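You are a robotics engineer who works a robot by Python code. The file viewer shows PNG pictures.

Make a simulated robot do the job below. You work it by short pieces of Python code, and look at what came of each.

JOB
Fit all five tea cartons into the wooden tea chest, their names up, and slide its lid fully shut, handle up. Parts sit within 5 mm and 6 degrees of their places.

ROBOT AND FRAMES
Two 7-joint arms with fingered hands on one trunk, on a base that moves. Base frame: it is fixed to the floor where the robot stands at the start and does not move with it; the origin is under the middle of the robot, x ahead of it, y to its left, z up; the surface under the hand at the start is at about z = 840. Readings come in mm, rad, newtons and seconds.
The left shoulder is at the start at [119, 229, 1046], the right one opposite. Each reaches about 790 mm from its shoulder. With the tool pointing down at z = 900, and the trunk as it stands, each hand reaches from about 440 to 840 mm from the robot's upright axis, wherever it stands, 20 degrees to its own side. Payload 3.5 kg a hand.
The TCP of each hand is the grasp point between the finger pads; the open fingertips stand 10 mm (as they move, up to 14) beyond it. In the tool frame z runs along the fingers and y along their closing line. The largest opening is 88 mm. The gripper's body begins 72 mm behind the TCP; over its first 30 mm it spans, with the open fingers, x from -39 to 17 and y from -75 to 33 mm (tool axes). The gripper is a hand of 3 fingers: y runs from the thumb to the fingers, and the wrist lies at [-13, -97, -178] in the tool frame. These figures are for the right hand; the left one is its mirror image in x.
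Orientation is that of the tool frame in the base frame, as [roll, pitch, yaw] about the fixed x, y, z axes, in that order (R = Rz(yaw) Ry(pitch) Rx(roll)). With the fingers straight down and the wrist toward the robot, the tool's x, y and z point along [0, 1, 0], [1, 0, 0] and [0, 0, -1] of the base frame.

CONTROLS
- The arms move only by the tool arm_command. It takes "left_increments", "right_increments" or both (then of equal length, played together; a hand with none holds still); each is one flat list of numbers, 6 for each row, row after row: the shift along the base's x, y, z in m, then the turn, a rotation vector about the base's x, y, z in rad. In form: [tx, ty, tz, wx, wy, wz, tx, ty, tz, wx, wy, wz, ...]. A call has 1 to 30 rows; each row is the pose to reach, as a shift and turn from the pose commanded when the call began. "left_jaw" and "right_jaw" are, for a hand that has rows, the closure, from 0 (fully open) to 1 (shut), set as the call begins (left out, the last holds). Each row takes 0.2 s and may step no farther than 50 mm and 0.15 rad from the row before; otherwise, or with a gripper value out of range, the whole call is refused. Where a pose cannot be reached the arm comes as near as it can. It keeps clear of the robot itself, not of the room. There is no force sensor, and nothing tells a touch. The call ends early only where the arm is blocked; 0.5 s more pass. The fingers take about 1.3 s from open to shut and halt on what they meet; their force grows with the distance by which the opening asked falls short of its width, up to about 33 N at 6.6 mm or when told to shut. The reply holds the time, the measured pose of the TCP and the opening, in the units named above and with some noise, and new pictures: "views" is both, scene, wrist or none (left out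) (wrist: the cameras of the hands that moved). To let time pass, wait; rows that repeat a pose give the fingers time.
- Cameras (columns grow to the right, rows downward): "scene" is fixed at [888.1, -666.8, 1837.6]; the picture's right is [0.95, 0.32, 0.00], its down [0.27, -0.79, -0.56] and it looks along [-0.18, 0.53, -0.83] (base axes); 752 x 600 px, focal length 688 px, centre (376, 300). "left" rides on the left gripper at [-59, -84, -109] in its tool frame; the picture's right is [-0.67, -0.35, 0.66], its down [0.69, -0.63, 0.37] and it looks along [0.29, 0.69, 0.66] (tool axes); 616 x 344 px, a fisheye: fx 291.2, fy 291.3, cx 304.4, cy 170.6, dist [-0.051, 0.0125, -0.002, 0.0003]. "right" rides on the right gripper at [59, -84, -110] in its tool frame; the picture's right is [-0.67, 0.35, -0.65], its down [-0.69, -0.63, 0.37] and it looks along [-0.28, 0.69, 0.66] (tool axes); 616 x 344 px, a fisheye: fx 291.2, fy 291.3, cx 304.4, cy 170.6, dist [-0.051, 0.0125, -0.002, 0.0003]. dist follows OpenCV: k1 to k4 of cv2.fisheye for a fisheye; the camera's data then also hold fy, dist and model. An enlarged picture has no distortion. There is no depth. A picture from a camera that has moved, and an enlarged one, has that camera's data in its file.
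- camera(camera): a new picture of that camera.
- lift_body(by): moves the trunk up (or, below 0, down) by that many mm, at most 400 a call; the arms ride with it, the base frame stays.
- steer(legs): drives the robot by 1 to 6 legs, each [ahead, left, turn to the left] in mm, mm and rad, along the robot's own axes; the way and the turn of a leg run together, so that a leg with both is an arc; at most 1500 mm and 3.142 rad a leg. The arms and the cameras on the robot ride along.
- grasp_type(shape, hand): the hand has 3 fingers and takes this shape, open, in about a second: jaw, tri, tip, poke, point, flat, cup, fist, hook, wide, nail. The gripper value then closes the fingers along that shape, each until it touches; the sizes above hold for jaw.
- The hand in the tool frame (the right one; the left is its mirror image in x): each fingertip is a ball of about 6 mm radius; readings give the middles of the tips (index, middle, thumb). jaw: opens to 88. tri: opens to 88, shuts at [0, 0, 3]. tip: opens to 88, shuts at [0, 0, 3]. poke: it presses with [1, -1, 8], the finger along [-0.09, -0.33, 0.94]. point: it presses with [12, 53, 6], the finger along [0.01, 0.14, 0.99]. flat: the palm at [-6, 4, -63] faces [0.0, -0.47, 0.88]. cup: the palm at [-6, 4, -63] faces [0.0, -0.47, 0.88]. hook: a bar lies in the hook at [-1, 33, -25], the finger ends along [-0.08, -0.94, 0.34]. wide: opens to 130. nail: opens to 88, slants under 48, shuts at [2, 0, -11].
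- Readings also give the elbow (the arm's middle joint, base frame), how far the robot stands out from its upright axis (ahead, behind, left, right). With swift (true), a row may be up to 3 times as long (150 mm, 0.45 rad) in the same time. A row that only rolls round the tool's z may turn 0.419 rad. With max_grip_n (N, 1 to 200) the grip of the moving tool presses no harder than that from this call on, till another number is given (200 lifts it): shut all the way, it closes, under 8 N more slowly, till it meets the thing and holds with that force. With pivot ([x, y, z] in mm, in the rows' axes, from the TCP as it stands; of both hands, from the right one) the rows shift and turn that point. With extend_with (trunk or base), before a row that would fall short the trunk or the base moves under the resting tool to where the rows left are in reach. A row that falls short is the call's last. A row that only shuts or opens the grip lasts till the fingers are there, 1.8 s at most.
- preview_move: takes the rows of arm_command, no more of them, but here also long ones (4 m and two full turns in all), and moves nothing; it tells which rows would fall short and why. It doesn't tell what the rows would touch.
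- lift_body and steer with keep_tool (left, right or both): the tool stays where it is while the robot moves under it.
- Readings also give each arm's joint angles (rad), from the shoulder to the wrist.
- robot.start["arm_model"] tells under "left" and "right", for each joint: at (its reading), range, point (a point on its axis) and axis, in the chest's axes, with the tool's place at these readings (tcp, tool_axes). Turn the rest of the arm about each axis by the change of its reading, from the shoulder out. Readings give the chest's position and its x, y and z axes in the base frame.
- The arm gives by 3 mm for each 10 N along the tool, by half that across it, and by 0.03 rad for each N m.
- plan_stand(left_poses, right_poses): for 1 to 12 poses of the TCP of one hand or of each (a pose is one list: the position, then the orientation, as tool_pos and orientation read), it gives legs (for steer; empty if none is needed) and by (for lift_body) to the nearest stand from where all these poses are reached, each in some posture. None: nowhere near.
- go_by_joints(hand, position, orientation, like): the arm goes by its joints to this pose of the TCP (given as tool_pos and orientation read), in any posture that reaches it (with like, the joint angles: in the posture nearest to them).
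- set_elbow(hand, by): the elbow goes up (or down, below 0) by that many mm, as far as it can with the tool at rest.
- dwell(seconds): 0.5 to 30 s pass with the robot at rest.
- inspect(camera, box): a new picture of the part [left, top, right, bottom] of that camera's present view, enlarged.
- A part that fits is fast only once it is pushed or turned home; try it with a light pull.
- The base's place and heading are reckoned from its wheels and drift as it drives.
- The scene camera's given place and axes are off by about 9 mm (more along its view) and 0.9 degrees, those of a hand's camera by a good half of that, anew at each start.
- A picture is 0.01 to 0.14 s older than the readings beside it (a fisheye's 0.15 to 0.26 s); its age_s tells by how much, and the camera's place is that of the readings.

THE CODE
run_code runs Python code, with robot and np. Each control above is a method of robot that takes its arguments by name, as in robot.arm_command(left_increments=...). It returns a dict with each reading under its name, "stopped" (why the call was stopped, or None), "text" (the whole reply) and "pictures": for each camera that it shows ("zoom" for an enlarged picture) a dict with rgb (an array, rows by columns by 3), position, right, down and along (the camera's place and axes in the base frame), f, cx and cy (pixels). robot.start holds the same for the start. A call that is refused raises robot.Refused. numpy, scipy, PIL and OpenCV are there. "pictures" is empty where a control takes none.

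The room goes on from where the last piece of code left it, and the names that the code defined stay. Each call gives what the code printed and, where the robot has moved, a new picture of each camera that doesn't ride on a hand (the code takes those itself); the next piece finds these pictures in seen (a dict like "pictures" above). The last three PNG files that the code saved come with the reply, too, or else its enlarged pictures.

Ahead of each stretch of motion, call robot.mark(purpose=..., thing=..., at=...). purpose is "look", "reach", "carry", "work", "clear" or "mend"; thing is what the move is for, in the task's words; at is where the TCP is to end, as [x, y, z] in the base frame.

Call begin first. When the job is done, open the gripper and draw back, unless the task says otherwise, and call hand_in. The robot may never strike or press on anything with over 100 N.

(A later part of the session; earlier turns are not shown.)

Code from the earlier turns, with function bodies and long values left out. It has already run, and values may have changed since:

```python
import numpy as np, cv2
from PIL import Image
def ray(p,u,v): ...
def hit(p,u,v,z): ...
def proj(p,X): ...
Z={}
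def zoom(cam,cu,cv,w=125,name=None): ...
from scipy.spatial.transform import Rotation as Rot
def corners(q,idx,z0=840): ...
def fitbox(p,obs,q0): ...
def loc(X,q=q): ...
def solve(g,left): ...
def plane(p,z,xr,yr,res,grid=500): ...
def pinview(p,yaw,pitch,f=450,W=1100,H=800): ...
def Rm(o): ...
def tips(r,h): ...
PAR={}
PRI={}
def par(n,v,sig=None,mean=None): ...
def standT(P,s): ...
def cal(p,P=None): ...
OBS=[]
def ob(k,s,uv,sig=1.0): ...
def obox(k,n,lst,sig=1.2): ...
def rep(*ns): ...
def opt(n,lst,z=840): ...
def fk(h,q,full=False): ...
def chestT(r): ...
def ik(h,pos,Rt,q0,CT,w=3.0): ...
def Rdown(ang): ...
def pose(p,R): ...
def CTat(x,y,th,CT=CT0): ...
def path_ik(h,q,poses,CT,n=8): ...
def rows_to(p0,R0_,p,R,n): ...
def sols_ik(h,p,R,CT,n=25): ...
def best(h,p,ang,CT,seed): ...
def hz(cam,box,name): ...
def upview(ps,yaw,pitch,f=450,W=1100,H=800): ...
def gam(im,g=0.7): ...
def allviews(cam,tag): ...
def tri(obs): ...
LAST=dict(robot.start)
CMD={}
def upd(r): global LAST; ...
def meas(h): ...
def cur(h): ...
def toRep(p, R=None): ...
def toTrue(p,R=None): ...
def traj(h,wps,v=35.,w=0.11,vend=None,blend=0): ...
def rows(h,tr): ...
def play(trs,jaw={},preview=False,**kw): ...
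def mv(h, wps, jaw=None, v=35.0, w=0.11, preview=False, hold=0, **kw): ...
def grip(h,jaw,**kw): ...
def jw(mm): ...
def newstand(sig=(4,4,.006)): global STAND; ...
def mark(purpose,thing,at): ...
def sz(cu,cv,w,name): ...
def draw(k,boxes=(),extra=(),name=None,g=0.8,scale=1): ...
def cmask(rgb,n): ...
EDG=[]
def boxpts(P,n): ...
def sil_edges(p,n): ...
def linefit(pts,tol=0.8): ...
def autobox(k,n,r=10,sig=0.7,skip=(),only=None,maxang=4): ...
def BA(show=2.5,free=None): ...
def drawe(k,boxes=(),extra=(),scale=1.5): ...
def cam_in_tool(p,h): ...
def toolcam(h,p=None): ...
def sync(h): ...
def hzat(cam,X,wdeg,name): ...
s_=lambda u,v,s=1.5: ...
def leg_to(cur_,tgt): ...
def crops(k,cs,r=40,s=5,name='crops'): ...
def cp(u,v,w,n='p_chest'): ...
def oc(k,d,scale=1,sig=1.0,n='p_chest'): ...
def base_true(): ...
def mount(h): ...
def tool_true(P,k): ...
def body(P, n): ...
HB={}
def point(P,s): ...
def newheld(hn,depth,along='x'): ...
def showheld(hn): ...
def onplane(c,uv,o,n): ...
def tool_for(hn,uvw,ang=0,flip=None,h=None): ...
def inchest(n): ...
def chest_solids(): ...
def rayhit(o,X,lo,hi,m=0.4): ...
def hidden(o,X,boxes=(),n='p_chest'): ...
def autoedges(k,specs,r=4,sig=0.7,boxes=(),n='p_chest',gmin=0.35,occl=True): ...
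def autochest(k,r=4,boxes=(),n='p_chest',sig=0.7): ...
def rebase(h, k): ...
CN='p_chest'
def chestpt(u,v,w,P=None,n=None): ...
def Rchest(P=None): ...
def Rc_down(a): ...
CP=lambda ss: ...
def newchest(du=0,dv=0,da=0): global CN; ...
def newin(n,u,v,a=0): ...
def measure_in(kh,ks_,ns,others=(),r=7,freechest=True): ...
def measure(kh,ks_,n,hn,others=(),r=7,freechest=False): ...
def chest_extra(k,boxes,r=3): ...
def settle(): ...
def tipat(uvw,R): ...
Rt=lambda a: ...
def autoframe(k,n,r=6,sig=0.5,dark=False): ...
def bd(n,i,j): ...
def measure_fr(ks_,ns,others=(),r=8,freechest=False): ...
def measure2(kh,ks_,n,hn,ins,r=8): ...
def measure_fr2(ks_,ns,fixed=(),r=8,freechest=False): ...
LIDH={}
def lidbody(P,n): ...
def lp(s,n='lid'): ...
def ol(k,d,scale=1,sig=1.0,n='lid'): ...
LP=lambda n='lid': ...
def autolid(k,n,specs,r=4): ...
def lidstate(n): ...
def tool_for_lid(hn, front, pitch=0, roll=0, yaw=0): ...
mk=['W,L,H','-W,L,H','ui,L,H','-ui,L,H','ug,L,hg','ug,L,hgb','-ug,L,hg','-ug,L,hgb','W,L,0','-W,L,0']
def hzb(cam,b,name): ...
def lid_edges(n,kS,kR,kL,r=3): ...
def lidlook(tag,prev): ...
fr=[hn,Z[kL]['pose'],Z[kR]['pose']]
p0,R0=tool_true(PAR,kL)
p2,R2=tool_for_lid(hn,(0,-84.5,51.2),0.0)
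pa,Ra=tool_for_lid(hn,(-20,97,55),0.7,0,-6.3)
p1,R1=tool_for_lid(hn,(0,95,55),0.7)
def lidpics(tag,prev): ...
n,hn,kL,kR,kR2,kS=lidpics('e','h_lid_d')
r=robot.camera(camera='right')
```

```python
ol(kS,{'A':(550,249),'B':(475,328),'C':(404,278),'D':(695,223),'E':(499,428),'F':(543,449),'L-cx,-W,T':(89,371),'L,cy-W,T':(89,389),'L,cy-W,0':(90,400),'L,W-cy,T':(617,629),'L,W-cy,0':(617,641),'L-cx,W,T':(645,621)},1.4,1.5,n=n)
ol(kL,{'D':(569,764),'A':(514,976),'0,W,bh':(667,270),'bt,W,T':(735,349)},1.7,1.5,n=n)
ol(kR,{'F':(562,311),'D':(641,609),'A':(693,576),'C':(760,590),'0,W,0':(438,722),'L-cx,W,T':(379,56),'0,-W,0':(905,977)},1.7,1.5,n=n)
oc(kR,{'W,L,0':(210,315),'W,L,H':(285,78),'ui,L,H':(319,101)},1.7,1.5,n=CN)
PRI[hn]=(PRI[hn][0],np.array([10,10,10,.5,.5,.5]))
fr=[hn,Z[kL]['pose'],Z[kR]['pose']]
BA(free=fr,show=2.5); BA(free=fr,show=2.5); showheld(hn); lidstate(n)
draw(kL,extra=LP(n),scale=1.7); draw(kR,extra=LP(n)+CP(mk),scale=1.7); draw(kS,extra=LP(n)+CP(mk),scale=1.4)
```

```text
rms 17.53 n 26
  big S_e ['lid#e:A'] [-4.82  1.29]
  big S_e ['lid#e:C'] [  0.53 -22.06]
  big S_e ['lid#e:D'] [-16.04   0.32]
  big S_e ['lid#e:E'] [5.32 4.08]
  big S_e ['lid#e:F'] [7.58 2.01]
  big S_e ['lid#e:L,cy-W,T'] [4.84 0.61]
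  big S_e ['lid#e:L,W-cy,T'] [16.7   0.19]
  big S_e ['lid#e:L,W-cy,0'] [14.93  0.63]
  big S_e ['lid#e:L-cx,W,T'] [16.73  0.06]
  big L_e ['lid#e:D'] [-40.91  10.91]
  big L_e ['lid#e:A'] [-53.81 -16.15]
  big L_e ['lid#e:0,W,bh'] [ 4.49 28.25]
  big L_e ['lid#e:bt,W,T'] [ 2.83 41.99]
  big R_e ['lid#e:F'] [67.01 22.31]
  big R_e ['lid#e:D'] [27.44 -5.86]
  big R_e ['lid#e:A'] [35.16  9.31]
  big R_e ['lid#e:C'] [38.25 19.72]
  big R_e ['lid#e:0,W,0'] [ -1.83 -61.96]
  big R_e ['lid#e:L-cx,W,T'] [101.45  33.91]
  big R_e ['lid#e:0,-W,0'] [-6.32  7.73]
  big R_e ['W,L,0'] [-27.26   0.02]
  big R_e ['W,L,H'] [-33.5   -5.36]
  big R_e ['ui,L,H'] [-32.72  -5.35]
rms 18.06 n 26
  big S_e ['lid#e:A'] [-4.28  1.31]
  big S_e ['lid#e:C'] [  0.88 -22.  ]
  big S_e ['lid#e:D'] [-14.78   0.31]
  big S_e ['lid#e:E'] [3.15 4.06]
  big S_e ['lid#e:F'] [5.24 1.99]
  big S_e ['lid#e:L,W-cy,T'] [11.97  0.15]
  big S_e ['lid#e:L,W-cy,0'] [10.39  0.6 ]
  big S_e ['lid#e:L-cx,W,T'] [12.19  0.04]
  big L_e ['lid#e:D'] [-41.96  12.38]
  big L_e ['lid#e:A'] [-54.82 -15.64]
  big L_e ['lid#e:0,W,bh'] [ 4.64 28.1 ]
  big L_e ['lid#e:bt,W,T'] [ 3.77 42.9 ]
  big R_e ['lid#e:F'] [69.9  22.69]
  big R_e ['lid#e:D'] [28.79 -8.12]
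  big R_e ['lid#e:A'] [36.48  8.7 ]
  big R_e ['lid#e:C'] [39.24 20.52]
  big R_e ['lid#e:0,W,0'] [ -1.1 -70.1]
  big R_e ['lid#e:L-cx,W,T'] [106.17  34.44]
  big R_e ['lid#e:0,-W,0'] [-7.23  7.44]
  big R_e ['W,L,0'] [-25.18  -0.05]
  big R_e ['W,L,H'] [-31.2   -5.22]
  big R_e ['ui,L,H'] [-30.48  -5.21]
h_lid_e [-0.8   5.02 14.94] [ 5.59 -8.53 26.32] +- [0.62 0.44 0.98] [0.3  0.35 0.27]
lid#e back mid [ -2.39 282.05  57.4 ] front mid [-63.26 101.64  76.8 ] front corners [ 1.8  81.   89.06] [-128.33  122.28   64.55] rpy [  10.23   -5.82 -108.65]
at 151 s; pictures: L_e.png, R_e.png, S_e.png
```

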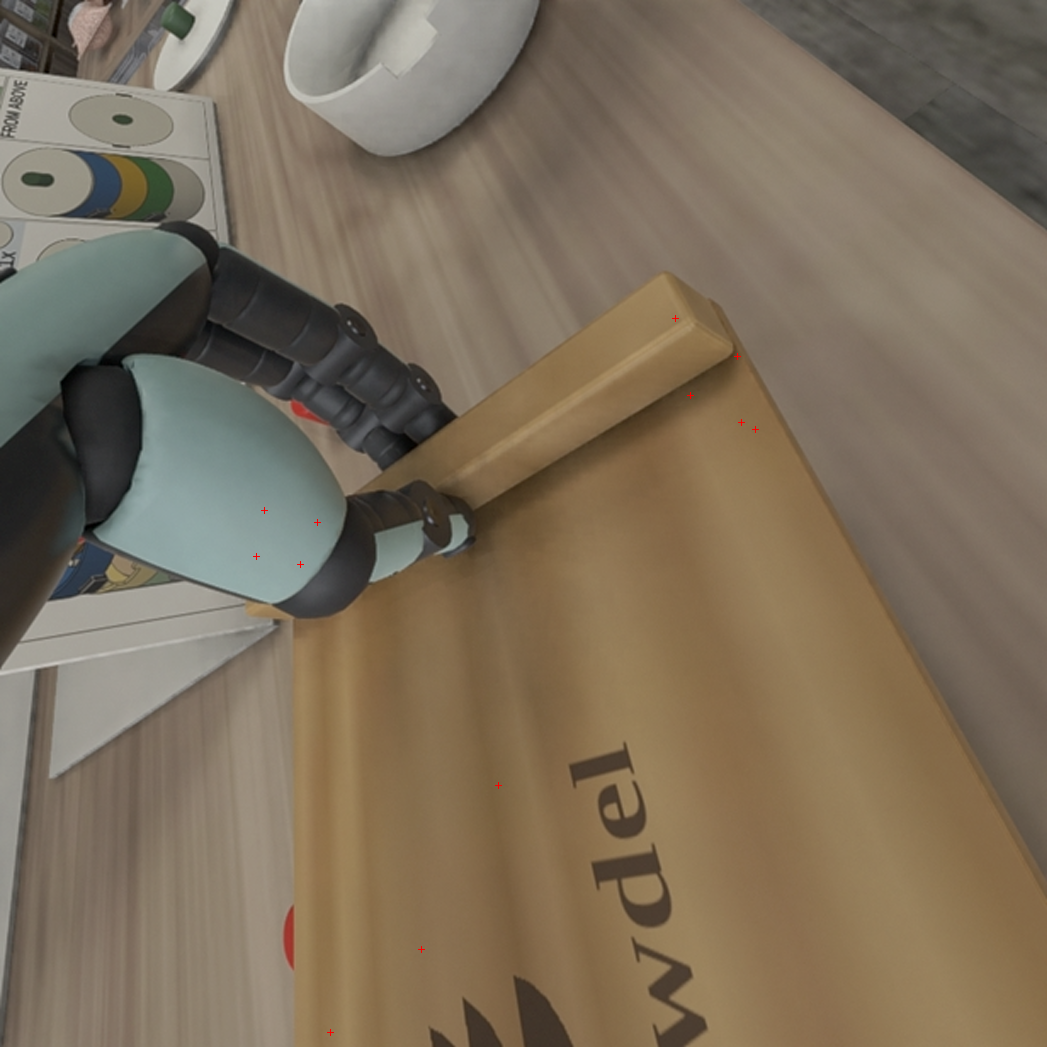

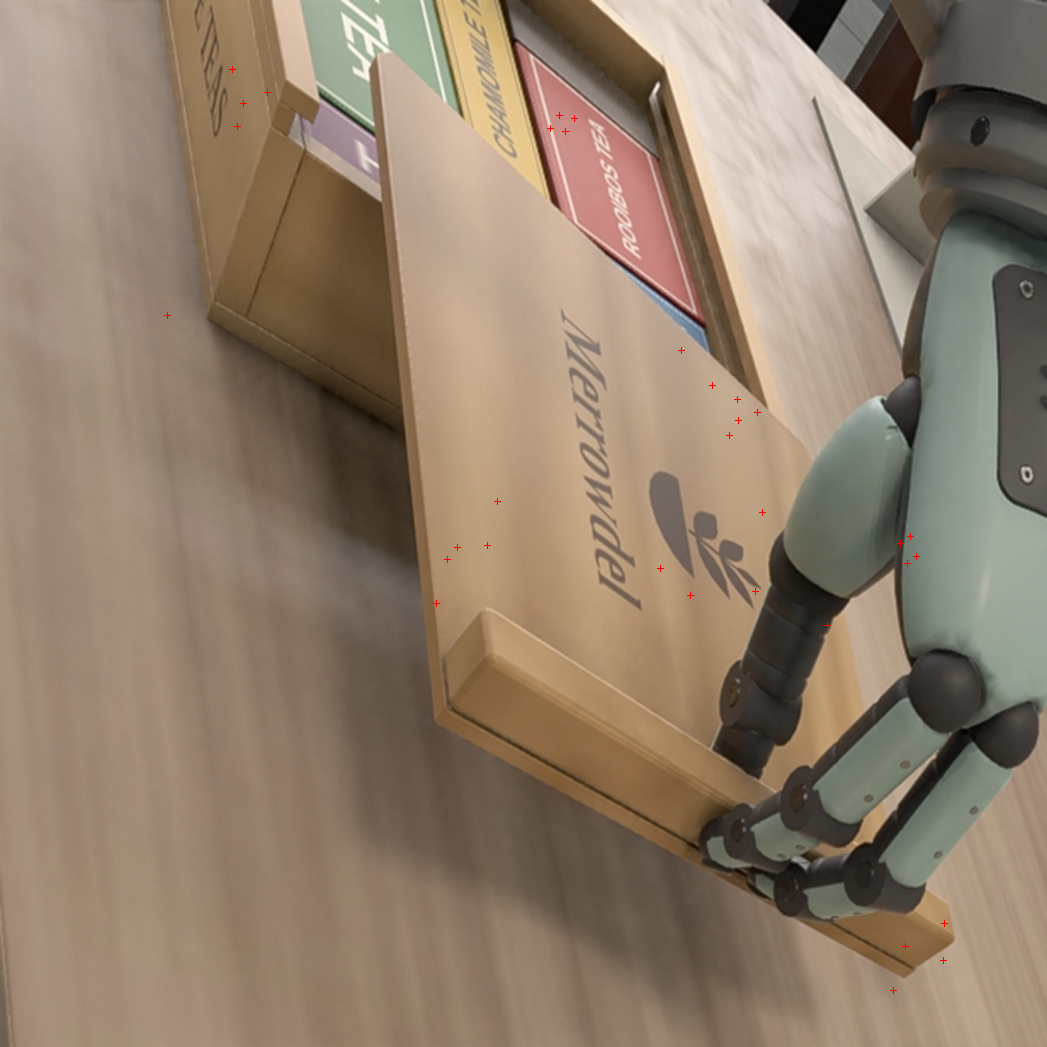

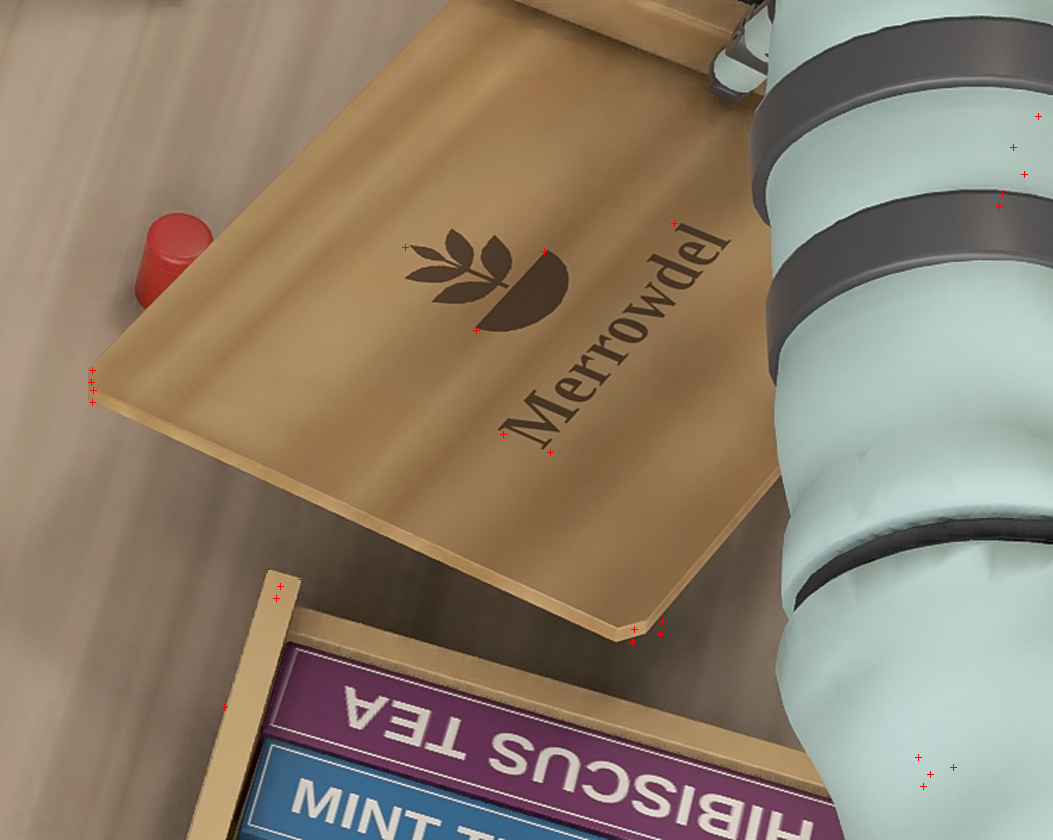

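```python
OBS[:]=[o for o in OBS if o[0] not in (kL,kR,kS)]
for k in (kL,kR): PAR[Z[k]['pose']]=PAR[Z[k[:-1]+'d']['pose']].copy()
D={kS:({'A':(550,249),'B':(475,328),'C':(409,246),'D':(695,223),'E':(499,428),'F':(543,449),'L-cx,-W,T':(89,371),'L,cy-W,T':(89,389),'L,cy-W,0':(90,400),'L,W-cy,T':(617,629),'L,W-cy,0':(617,641),'L-cx,W,T':(645,621)},1.4),
kL:({'D':(569,764),'A':(514,976),'0,W,bh':(667,270),'bt,W,T':(735,349),'bt,-W,bh':(246,614)},1.7),
kR:({'F':(562,311),'D':(641,609),'A':(693,576),'C':(753,607),'0,W,0':(438,722),'L-cx,W,T':(379,56),'0,-W,0':(905,977)},1.7)}
for k in (kR,kL,kS):
    nn='lid#e'+k[0]; hh='h_lid_e'+k[0]; HB[hh]=HB['h_lid']; par(hh,PAR['h_lid_d'].copy(),[3,3,3,.5,.5,.5]); LIDH[nn]=(kL,hh)
    ol(k,D[k][0],D[k][1],1.5,n=nn); BA(free=[hh],show=3); BA(free=[hh],show=3); print(k,Z[k]['age_s']); showheld(hh); lidstate(nn)
showheld('h_lid'); showheld('h_lid2'); print(HB['h_lid'], PAR['p_lid'])
```

```text
rms 1.96 n 7
  big R_e ['lid#eR:C'] [ 3.94 -9.46]
rms 1.96 n 7
  big R_e ['lid#eR:C'] [ 3.94 -9.46]
R_e 0.255
h_lid_eR [ 1.1   4.59 16.65] [ 2.55 -5.72 10.2 ] +- [0.87 1.   0.94] [0.26 0.37 0.19]
lid#eR back mid [  0.04 286.38  55.15] front mid [-7.41 95.6  68.35] front corners [61.47 93.45 76.17] [-76.28  97.74  60.52] rpy [  6.5   -3.95 -92.23]
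rms 0.58 n 5
rms 0.58 n 5
L_e 0.204
h_lid_eL [ 1.1   4.48 16.23] [ 3.67 -5.29 13.31] +- [0.63 0.27 1.38] [1.18 0.9  0.59]
lid#eL back mid [  0.05 286.29  55.57] front mid [-17.94  96.46  71.94] front corners [50.74 90.61 79.59] [-86.62 102.3   64.3 ] rpy [  6.35  -4.91 -95.41]
rms 1.39 n 12
  big S_e ['lid#eS:D'] [-8.96 -1.23]
rms 1.39 n 12
  big S_e ['lid#eS:D'] [-8.96 -1.23]
S_e 0.046
h_lid_eS [-0.22  0.78 12.5 ] [  5.04 -10.18  28.32] +- [0.47 1.62 1.77] [0.29 0.31 0.18]
lid#eS back mid [  1.85 282.94  59.44] front mid [-65.31 104.23  72.78] front corners [-1.49 81.33 87.34] [-129.14  127.12   58.22] rpy [  12.15   -4.   -110.6 ]
h_lid [ 2.81  4.49 15.22] [-0.54  2.25  0.02] +- [0.16 0.14 0.4 ] [0.3  0.23 0.12]
h_lid2 [ 2.86  4.68 15.37] [-1.47  2.26  0.41] +- [0.16 0.14 0.28] [0.16 0.14 0.11]
[[-0. -1.  0.]
 [-1.  0.  0.]
 [ 0.  0. -1.]] [ 737.94 -382.27   -0.04]
at 151 s; pictures: none, as the robot has not moved
```

```python
p,R=toTrue(*cur('left')); p1=p+[0,0,15]
mark('mend','lid, steadied in the grip',p1)
mv('left',[(p1,R)],v=8,hold=4,max_grip_n=16)
print(LAST['clock'],LAST['left_fingertips'])
def quick(tag):
    kL,kR,kS='L_'+tag,'R_'+tag,'S_'+tag
    hzat('left',toTrue(meas('left')[0])[0]+[0,-25,-10],66,kL); hzb('right',[150,0,330,8],kR); sz(580,285,150,kS)
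    PAR[Z[kR]['pose']]=PAR[Z['R_d']['pose']].copy(); PAR[Z[kL]['pose']]=PAR[Z['L_d']['pose']].copy()
    draw(kL,scale=1.7); draw(kR,scale=1.7); draw(kS,scale=1.4)
    return kL,kR,kS
kL,kR,kS=quick('f')
```

```text
left at [955.7 164.7 927.3] err [-0.21 -2.46 -0.59] [-0.05 -0.09 -0.22] grip 4.7 q [ 2.09  0.09 -1.2   0.95  2.07 -1.27  0.23]
152.6 [[-7.0, 5.8, 3.1], [9.3, 5.7, 2.9], [-2.8, -13.6, 2.8]]
left centre 326 277
R_f 758.9
at 153 s; pictures: scene, L_f.png, R_f.png, S_f.png
```

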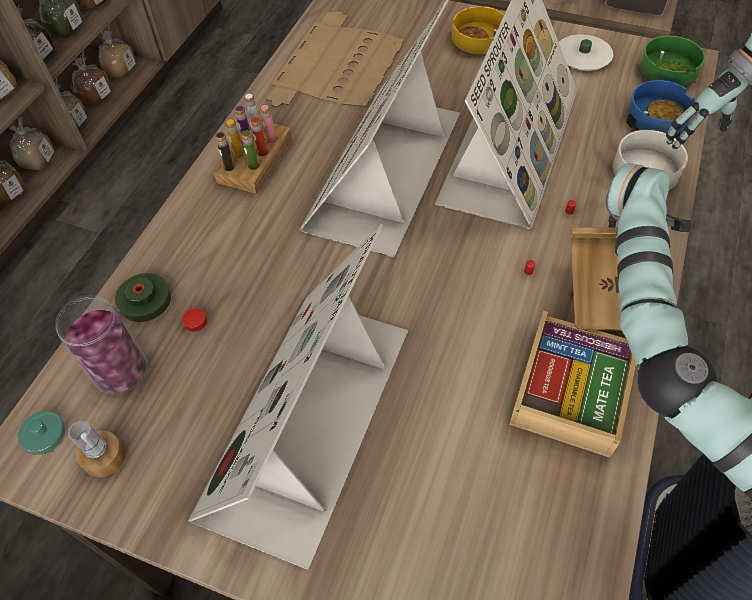

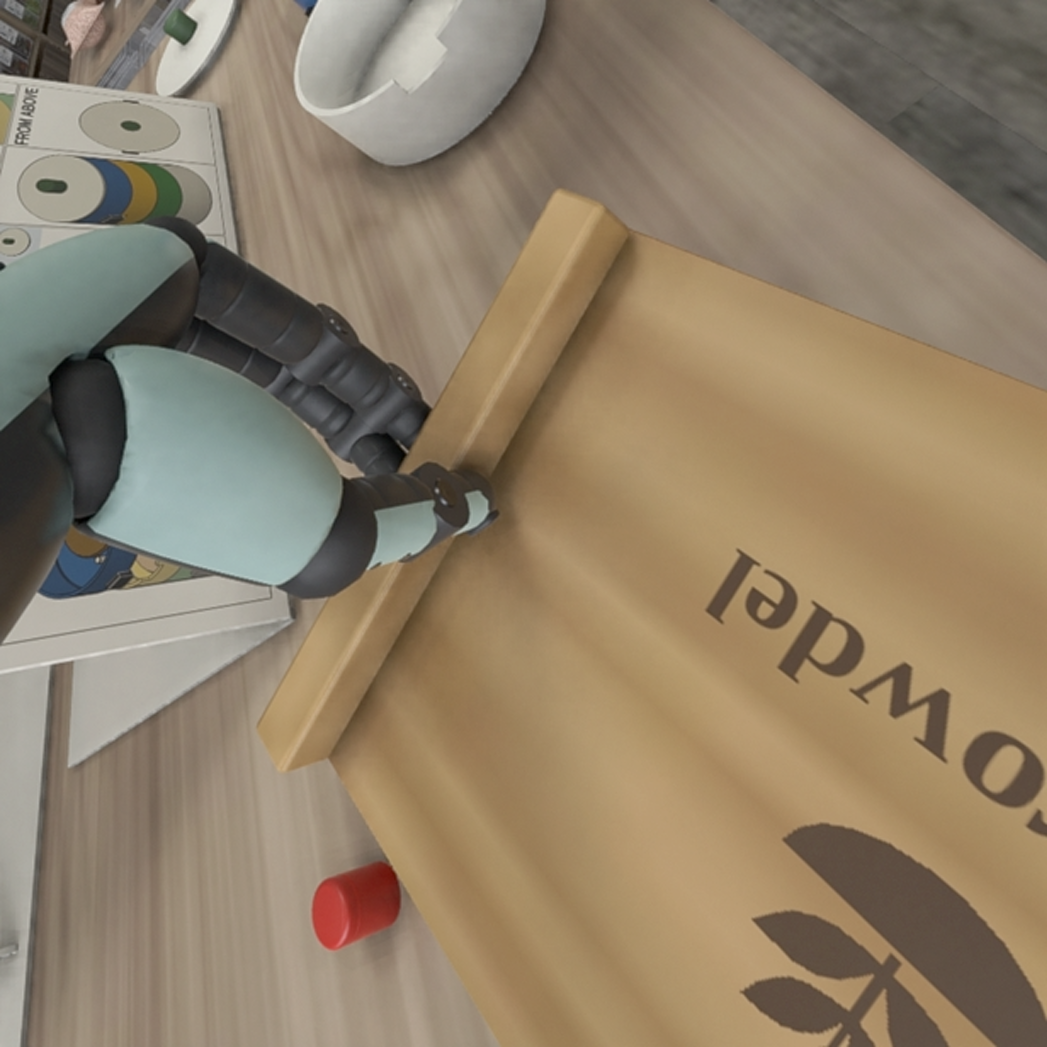

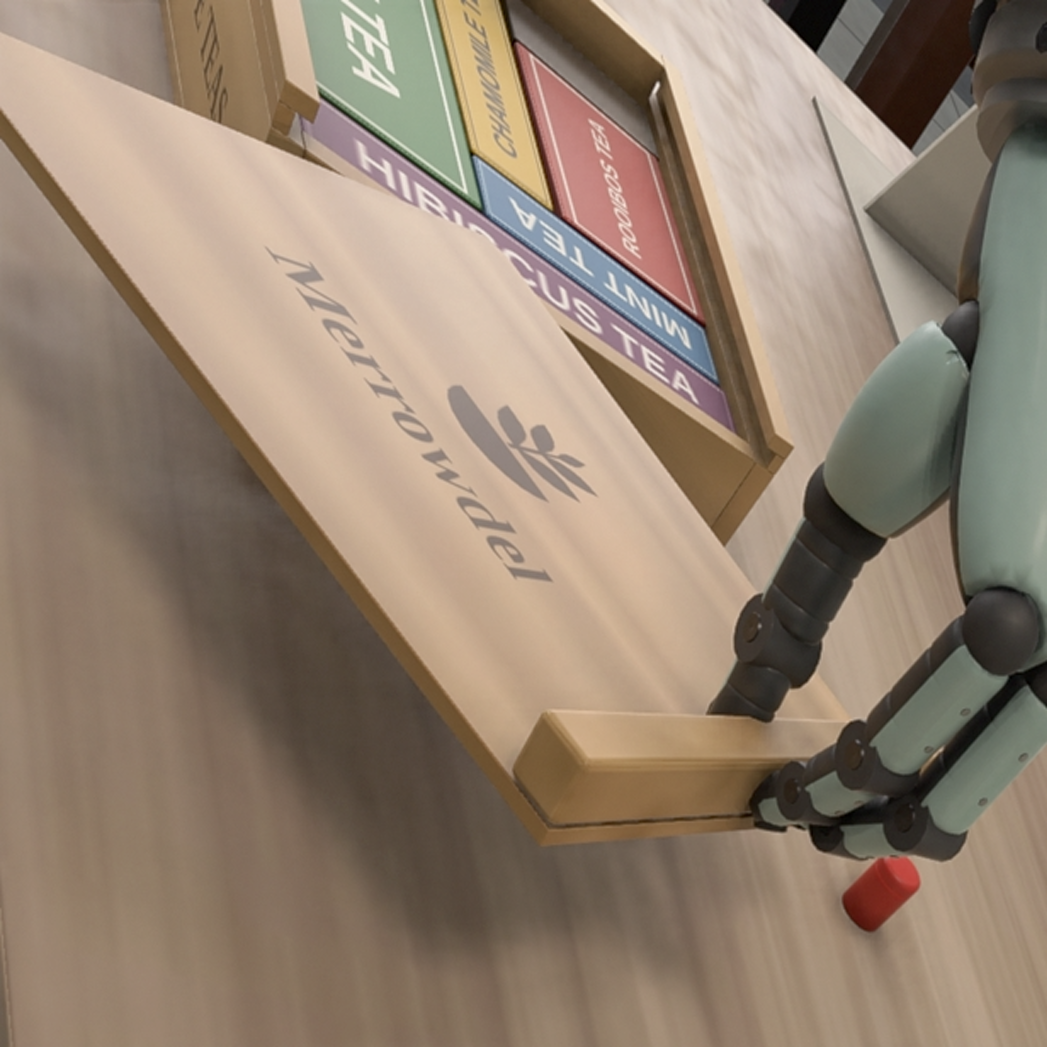

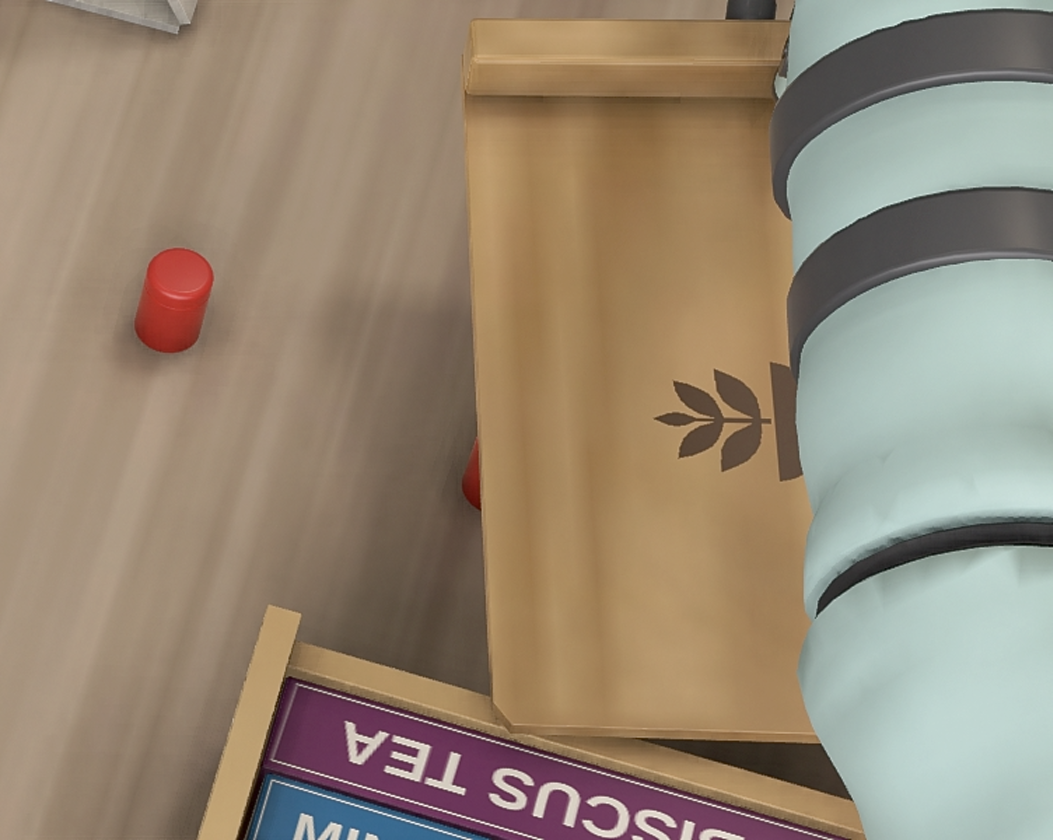

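```python
D={kS:({'A':(771,363),'B':(780,481),'C':(654,418),'L-cx,-W,T':(494,704),'L,cy-W,T':(513,725),'bt,-W,T':(467,96),'0,-W,bh':(471,20)},1.4),
kL:({'D':(705,612),'A':(783,839),'0,W,bh':(558,189),'bt,W,T':(631,233),'bt,-W,bh':(285,771),'0,-W,bh':(257,727),'bt,-W,T':(332,758)},1.7),
kR:({'F':(267,247),'D':(551,581),'A':(547,500),'C':(597,495),'0,W,0':(542,846),'bt,W,bh':(548,711),'0,W,bh':(582,765)},1.7)}
def each(D,tag,kL):
    for k in sorted(D,key=lambda k:-Z[k]['age_s']):
        nn='lid#'+tag+k[0]; hh='h_lid_'+tag+k[0]; HB[hh]=HB['h_lid']; par(hh,PAR['h_lid2'].copy(),[3,3,3,.5,.5,.5]); LIDH[nn]=(kL,hh)
        ol(k,D[k][0],D[k][1],1.5,n=nn); BA(free=[hh],show=30); BA(free=[hh],show=3); print(k,Z[k]['age_s']); showheld(hh); lidstate(nn)
each(D,'f',kL)
```

```text
rms 2.85 n 7
rms 2.86 n 7
  big R_f ['lid#fR:A'] [2.06 4.65]
  big R_f ['lid#fR:C'] [ -5.91 -13.15]
R_f 0.246
h_lid_fR [ 1.76  5.63 15.16] [ -7.78  -2.49 -18.73] +- [1.24 1.64 1.49] [0.33 0.64 0.27]
lid#fR back mid [ -1.28 288.29  71.82] front mid [ 85.48 118.59  54.39] front corners [147.29 149.79  58.35] [23.67 87.39 50.44] rpy [  3.28   5.22 -62.92]
rms 0.41 n 7
rms 0.41 n 7
L_f 0.195
h_lid_fL [ 3.62  3.04 17.32] [ -7.17  -3.   -18.46] +- [0.37 0.23 0.83] [1.44 0.48 0.34]
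lid#fL back mid [ -2.74 285.38  69.75] front mid [ 83.31 115.1   54.57] front corners [145.24 146.    59.  ] [21.38 84.21 50.14] rpy [  3.68   4.55 -63.19]
rms 0.42 n 7
rms 0.42 n 7
S_f 0.07
h_lid_fS [ 0.64  2.77 16.39] [-6.42 -5.6  -6.44] +- [0.59 1.99 1.97] [0.46 0.76 0.2 ]
lid#fS back mid [  0.24 285.57  70.7 ] front mid [ 49.33 101.08  57.26] front corners [116.11 118.32  64.45] [-17.46  83.83  50.07] rpy [  5.97   4.03 -75.1 ]
at 153 s; pictures: none, as the robot has not moved
```

```python
def tipyaw():
    t=np.array(LAST['left_fingertips']); d=t[1]-t[0]; return round(float(np.degrees(np.arctan2(d[1],d[0]))),1)
play({'left':[cur('left')]*2},max_grip_n=12)
print(LAST['clock'],LAST['left_fingertips'],tipyaw())
prev=np.array(LAST['left_fingertips'])
for i in range(3):
    settle(); t=np.array(LAST['left_fingertips']); print(LAST['clock'],LAST['left_fingertips'],tipyaw(),LAST['left_grip_width'])
    if np.abs(t-prev).max()<0.3: break
    prev=t
kL,kR,kS=quick('g')
```

```text
left at [955.6 164.7 927.3] err [-0.31 -2.46 -0.59] [-0.05 -0.09 -0.22] grip 7.2 q [ 2.09  0.09 -1.2   0.95  2.07 -1.27  0.23]
153.5 [[-5.4, 4.6, 2.8], [7.9, 7.2, 1.9], [-0.3, -14.5, 2.4]] 11.1
154.0 [[-3.9, 4.4, 2.5], [7.9, 7.2, 1.9], [0.9, -14.7, 3.1]] 13.3 7.9
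154.5 [[-3.9, 4.4, 2.5], [7.9, 7.2, 1.9], [0.9, -14.7, 3.1]] 13.3 7.9
left centre 326 277
R_g 758.9
at 155 s; pictures: scene, L_g.png, R_g.png, S_g.png
```

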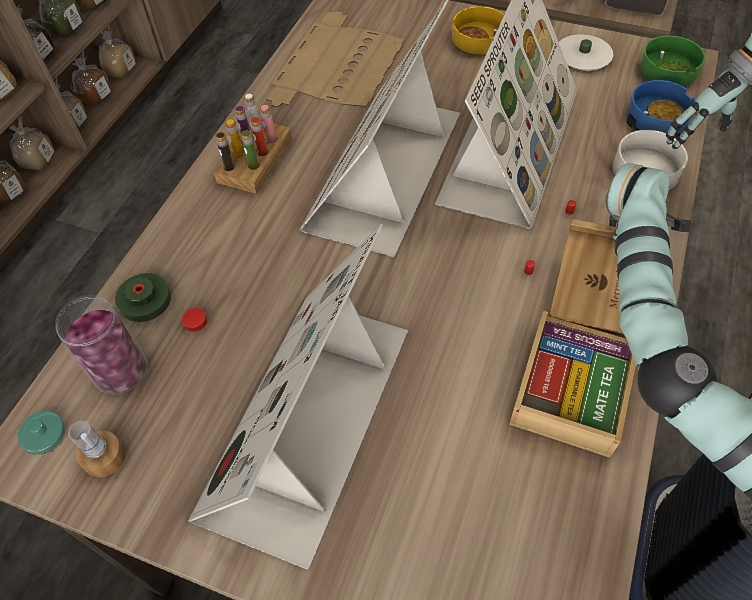

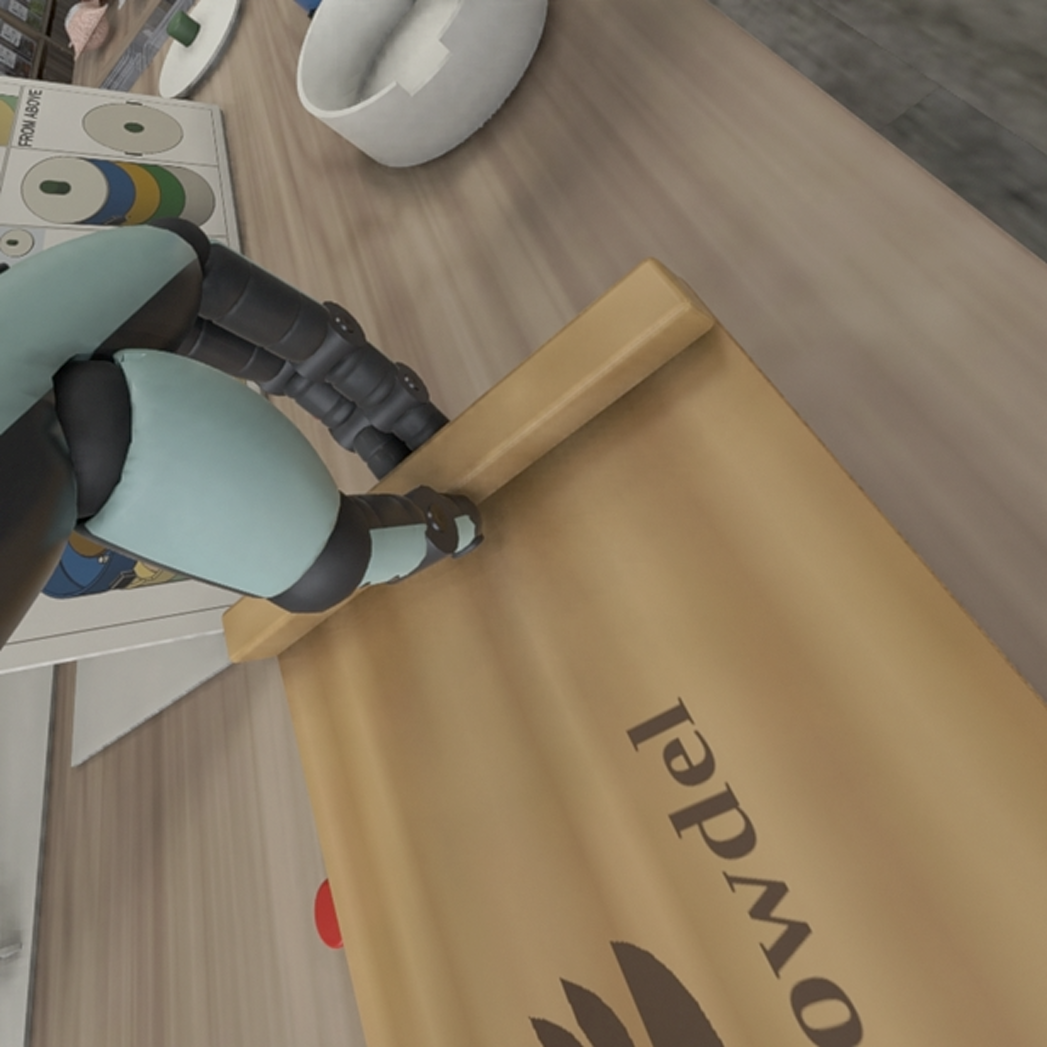

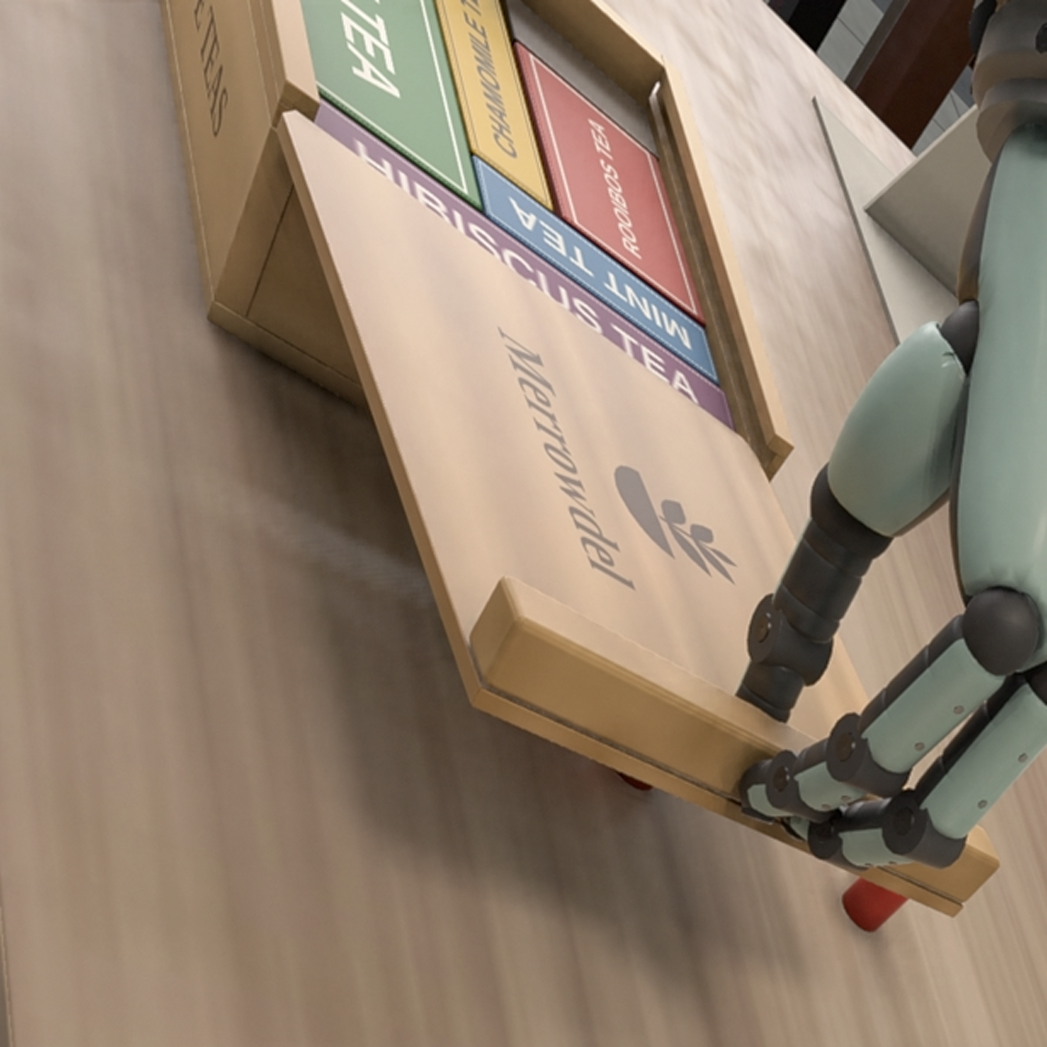

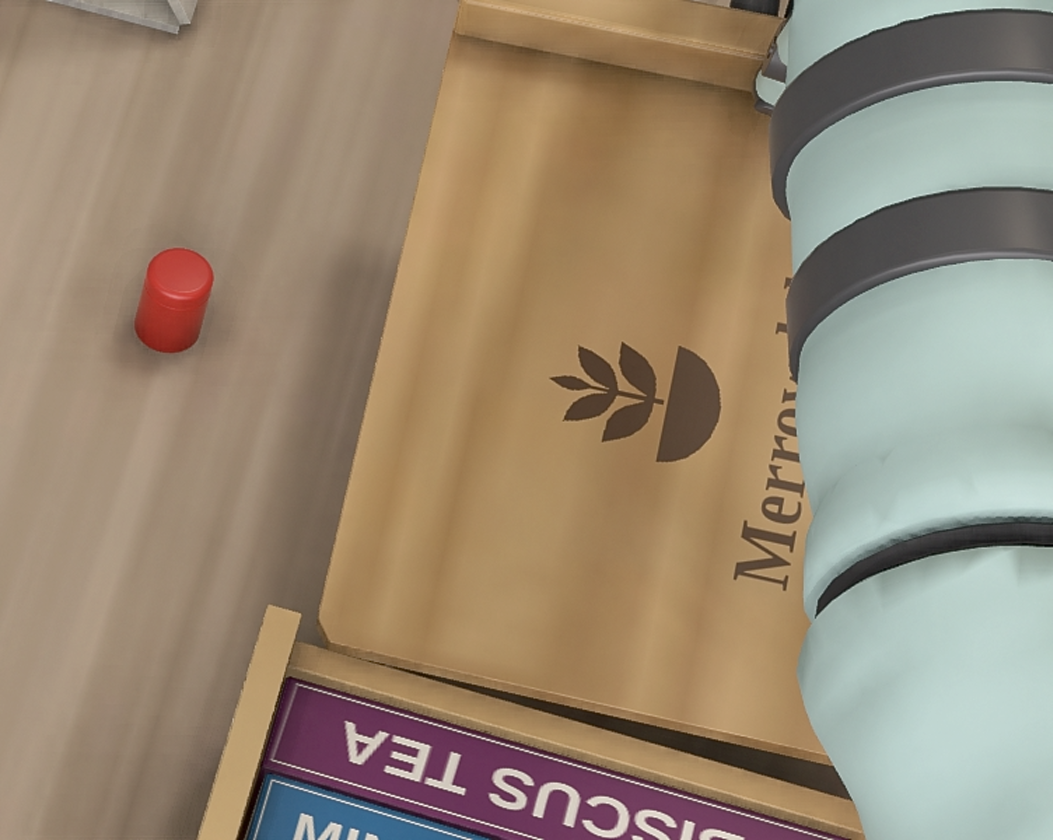

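```python
def fitall(D,tag,kL,prev,extra_free=()):
    nn='lid#'+tag; hh='h_lid_'+tag; HB[hh]=HB['h_lid']; par(hh,PAR[prev].copy(),[3,3,3,.3,.3,.3]); LIDH[nn]=(kL,hh)
    for k,(d,s) in D.items(): ol(k,d,s,1.5,n=nn)
    fr=list(dict.fromkeys([hh]+[Z[k]['pose'] for k in list(D)+[kL] if 'pose' in Z[k]]+list(extra_free)))
    BA(free=fr,show=100); BA(free=fr,show=2); showheld(hh); lidstate(nn); print([PAR[f][:3] for f in fr[1:]])
    return nn,hh,fr
D={kS:({'A':(679,346),'B':(657,461),'C':(551,378),'E':(734,580),'F':(787,591),'L-cx,-W,T':(319,621),'L,cy-W,T':(331,643),'bt,-W,T':(455,33)},1.4),
kL:({'D':(626,731),'A':(611,941),'0,W,bh':(651,257),'bt,W,T':(718,322),'bt,-W,bh':(233,663),'0,-W,bh':(222,614),'bt,-W,T':(278,656)},1.7),
kR:({'F':(499,328),'D':(636,591),'A':(672,557),'C':(735,584),'0,W,0':(473,706),'bt,W,bh':(503,576),'0,-W,0':(953,917),'L-cx,W,T':(283,114)},1.7)}
oc(kR,{'W,L,0':(210,315),'-W,L,H':(794,447),'W,L,H':(285,78),'ui,L,H':(319,101)},1.7,1.5,n=CN)
n,hn,fr=fitall(D,'g',kL,'h_lid_d')
draw(kL,extra=LP(n),scale=1.7); draw(kR,extra=LP(n)+CP(mk),scale=1.7); draw(kS,extra=LP(n)+CP(mk),scale=1.4)
```

```text
rms 0.99 n 27
rms 0.99 n 27
  big R_g ['lid#g:C'] [ 0.22 -8.98]
h_lid_g [ 2.86  3.97 15.61] [-7.72 -2.31  5.46] +- [0.32 0.22 0.52] [0.24 0.27 0.16]
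lid#g back mid [ -1.8  285.99  71.26] front mid [ 7.59 95.8  52.03] front corners [76.81 98.93 54.95] [-61.63  92.68  49.11] rpy [  2.42   5.77 -87.17]
[array([-0.25,  0.74,  0.22]), array([-0.44,  0.19,  0.75])]
at 155 s; pictures: L_g.png, R_g.png, S_g.png
```

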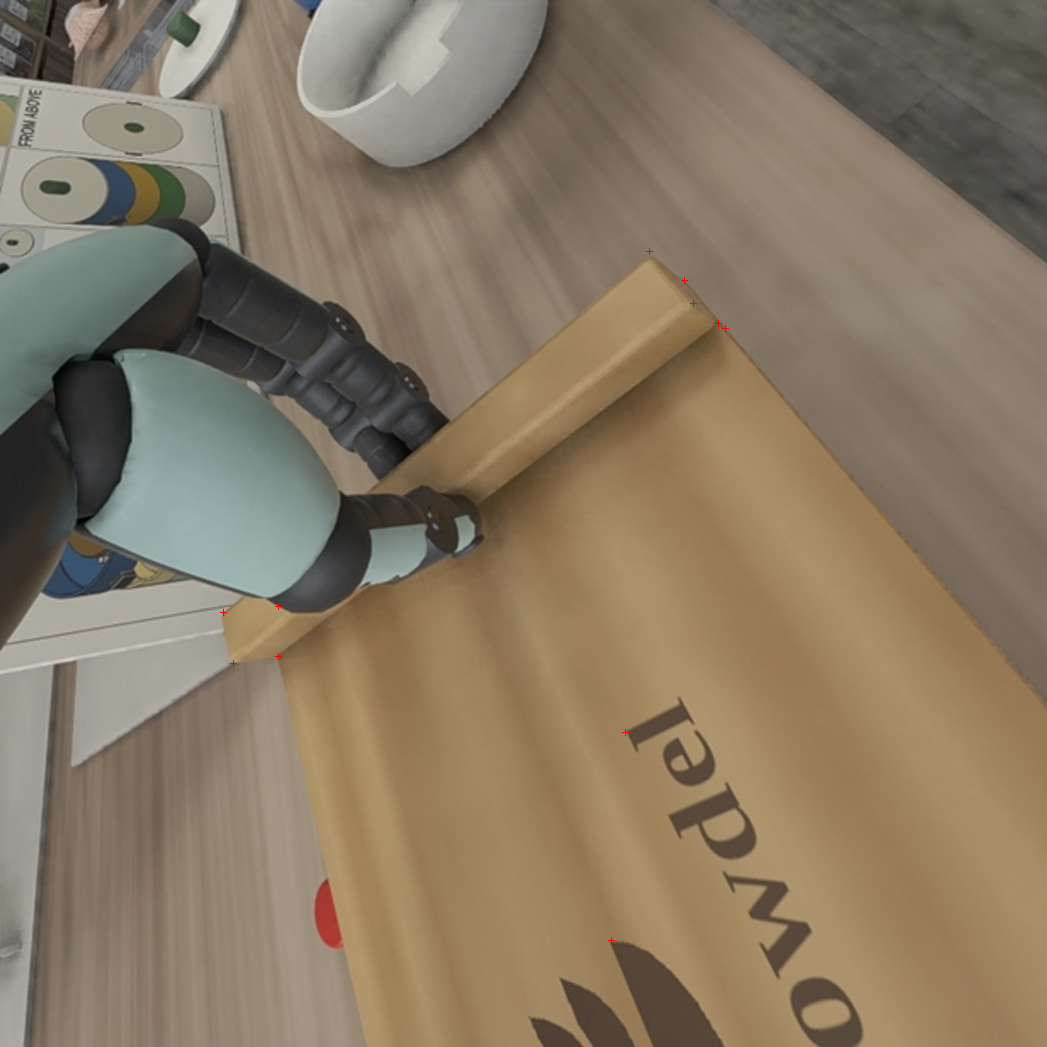

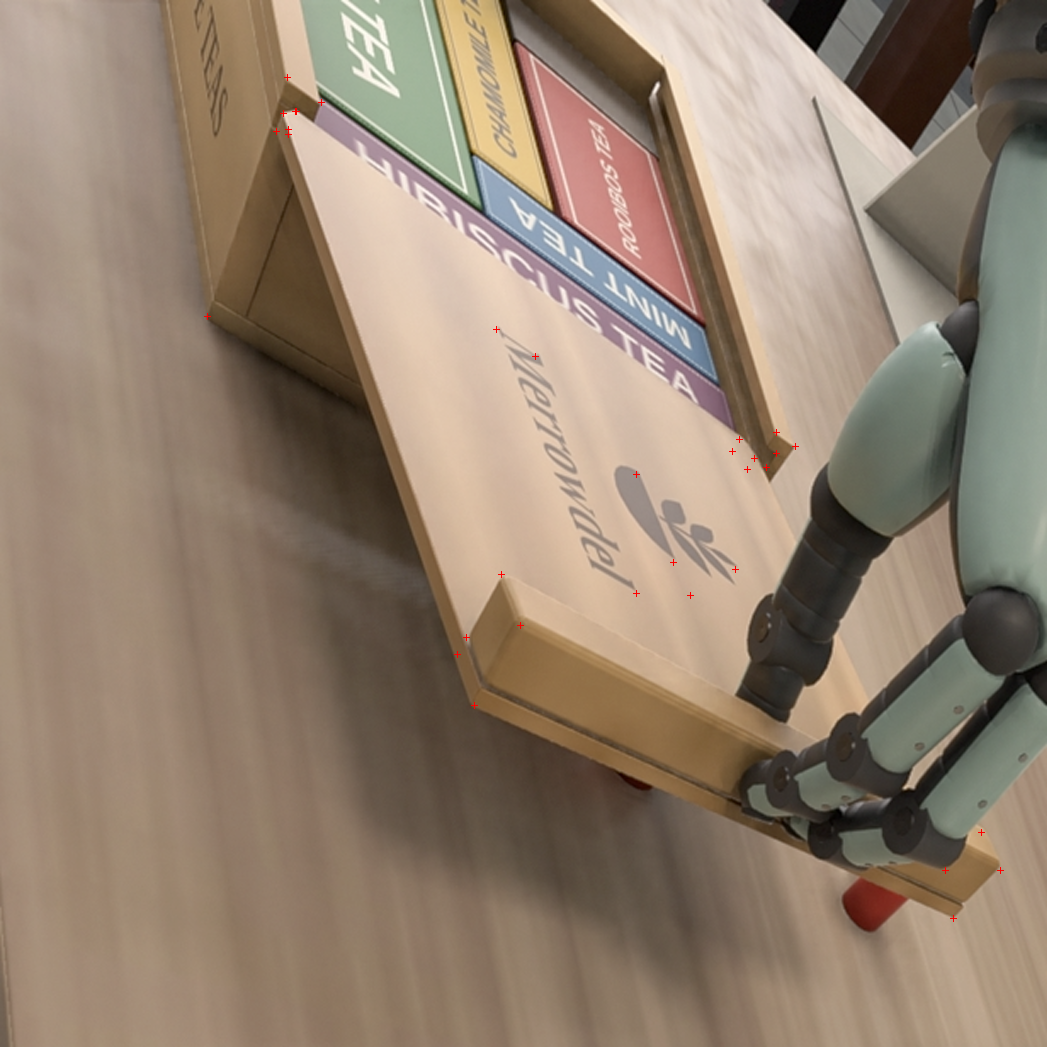

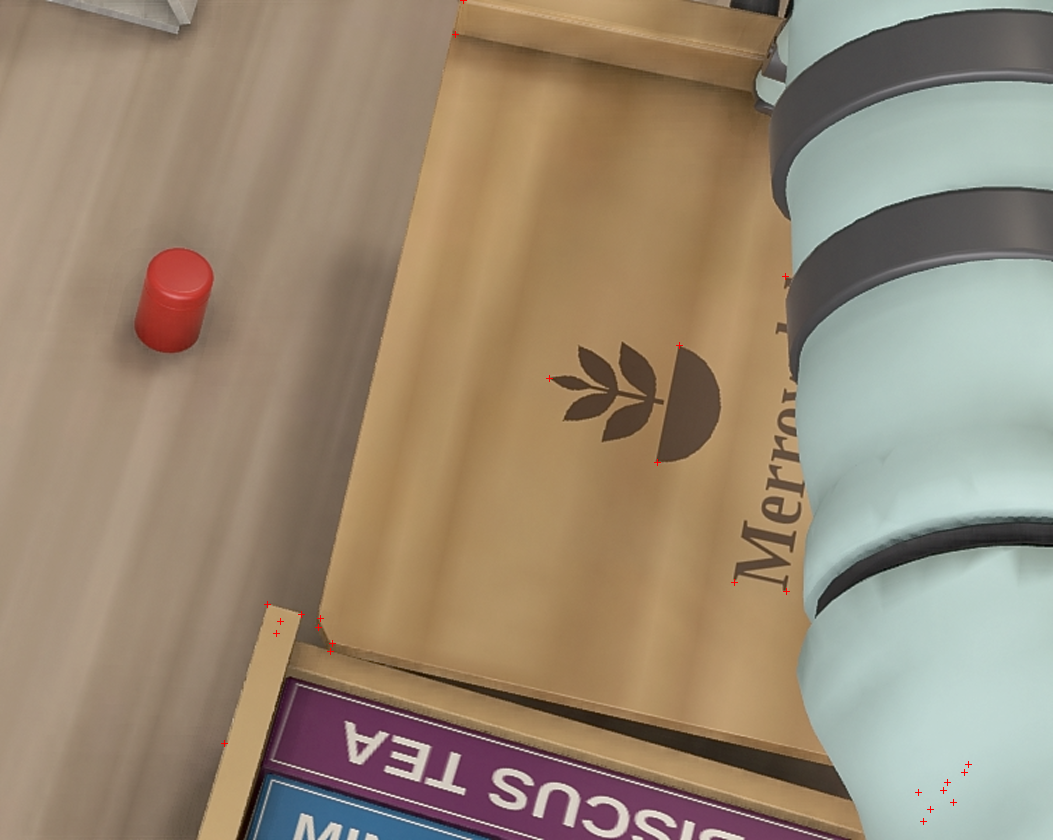

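```python
rebase('left',kL)
pa,Ra=tool_for_lid(hn,(5.5,96.5,55),3.8,0.8,2.0)
p1,R1=tool_for_lid(hn,(0,94.5,55),2.0)
print(p1-tool_true(PAR,kL)[0])
mark('carry','lid to the groove mouths',p1)
mv('left',[(pa,Ra),(p1,R1)],v=2.5,w=0.014,hold=3)
print(LAST['clock'],LAST['left_fingertips'],tipyaw())
kL,kR,kS=quick('h')
def predict(tag,kL,prev):
    nn='lid#'+tag; LIDH[nn]=(kL,prev); lidstate(nn)
    draw('L_'+tag,extra=LP(nn),scale=1.7); draw('R_'+tag,extra=LP(nn)+CP(mk),scale=1.7); draw('S_'+tag,extra=LP(nn)+CP(mk),scale=1.4)
predict('h',kL,hn)
```

```text
[ 2.35  0.57 -9.56]
left at [957.8 167.8 917.1] err [ 0.11 -0.2  -0.54] [0.14 0.21 0.49] grip 7.4 q [ 2.1   0.05 -1.22  0.92  2.06 -1.31  0.2 ]
156.9 [[-4.6, 5.5, 2.6], [10.0, 6.8, 1.9], [-0.1, -15.1, 2.8]] 5.1
left centre 327 271
R_h 758.9
lid#h back mid [ -0.22 286.53  61.82] front mid [ 0.92 95.29 54.5 ] front corners [70.27 95.72 54.09] [-68.43  94.86  54.92] rpy [ -0.34   2.19 -89.66]
at 157 s; pictures: scene, L_h.png, R_h.png, S_h.png
```

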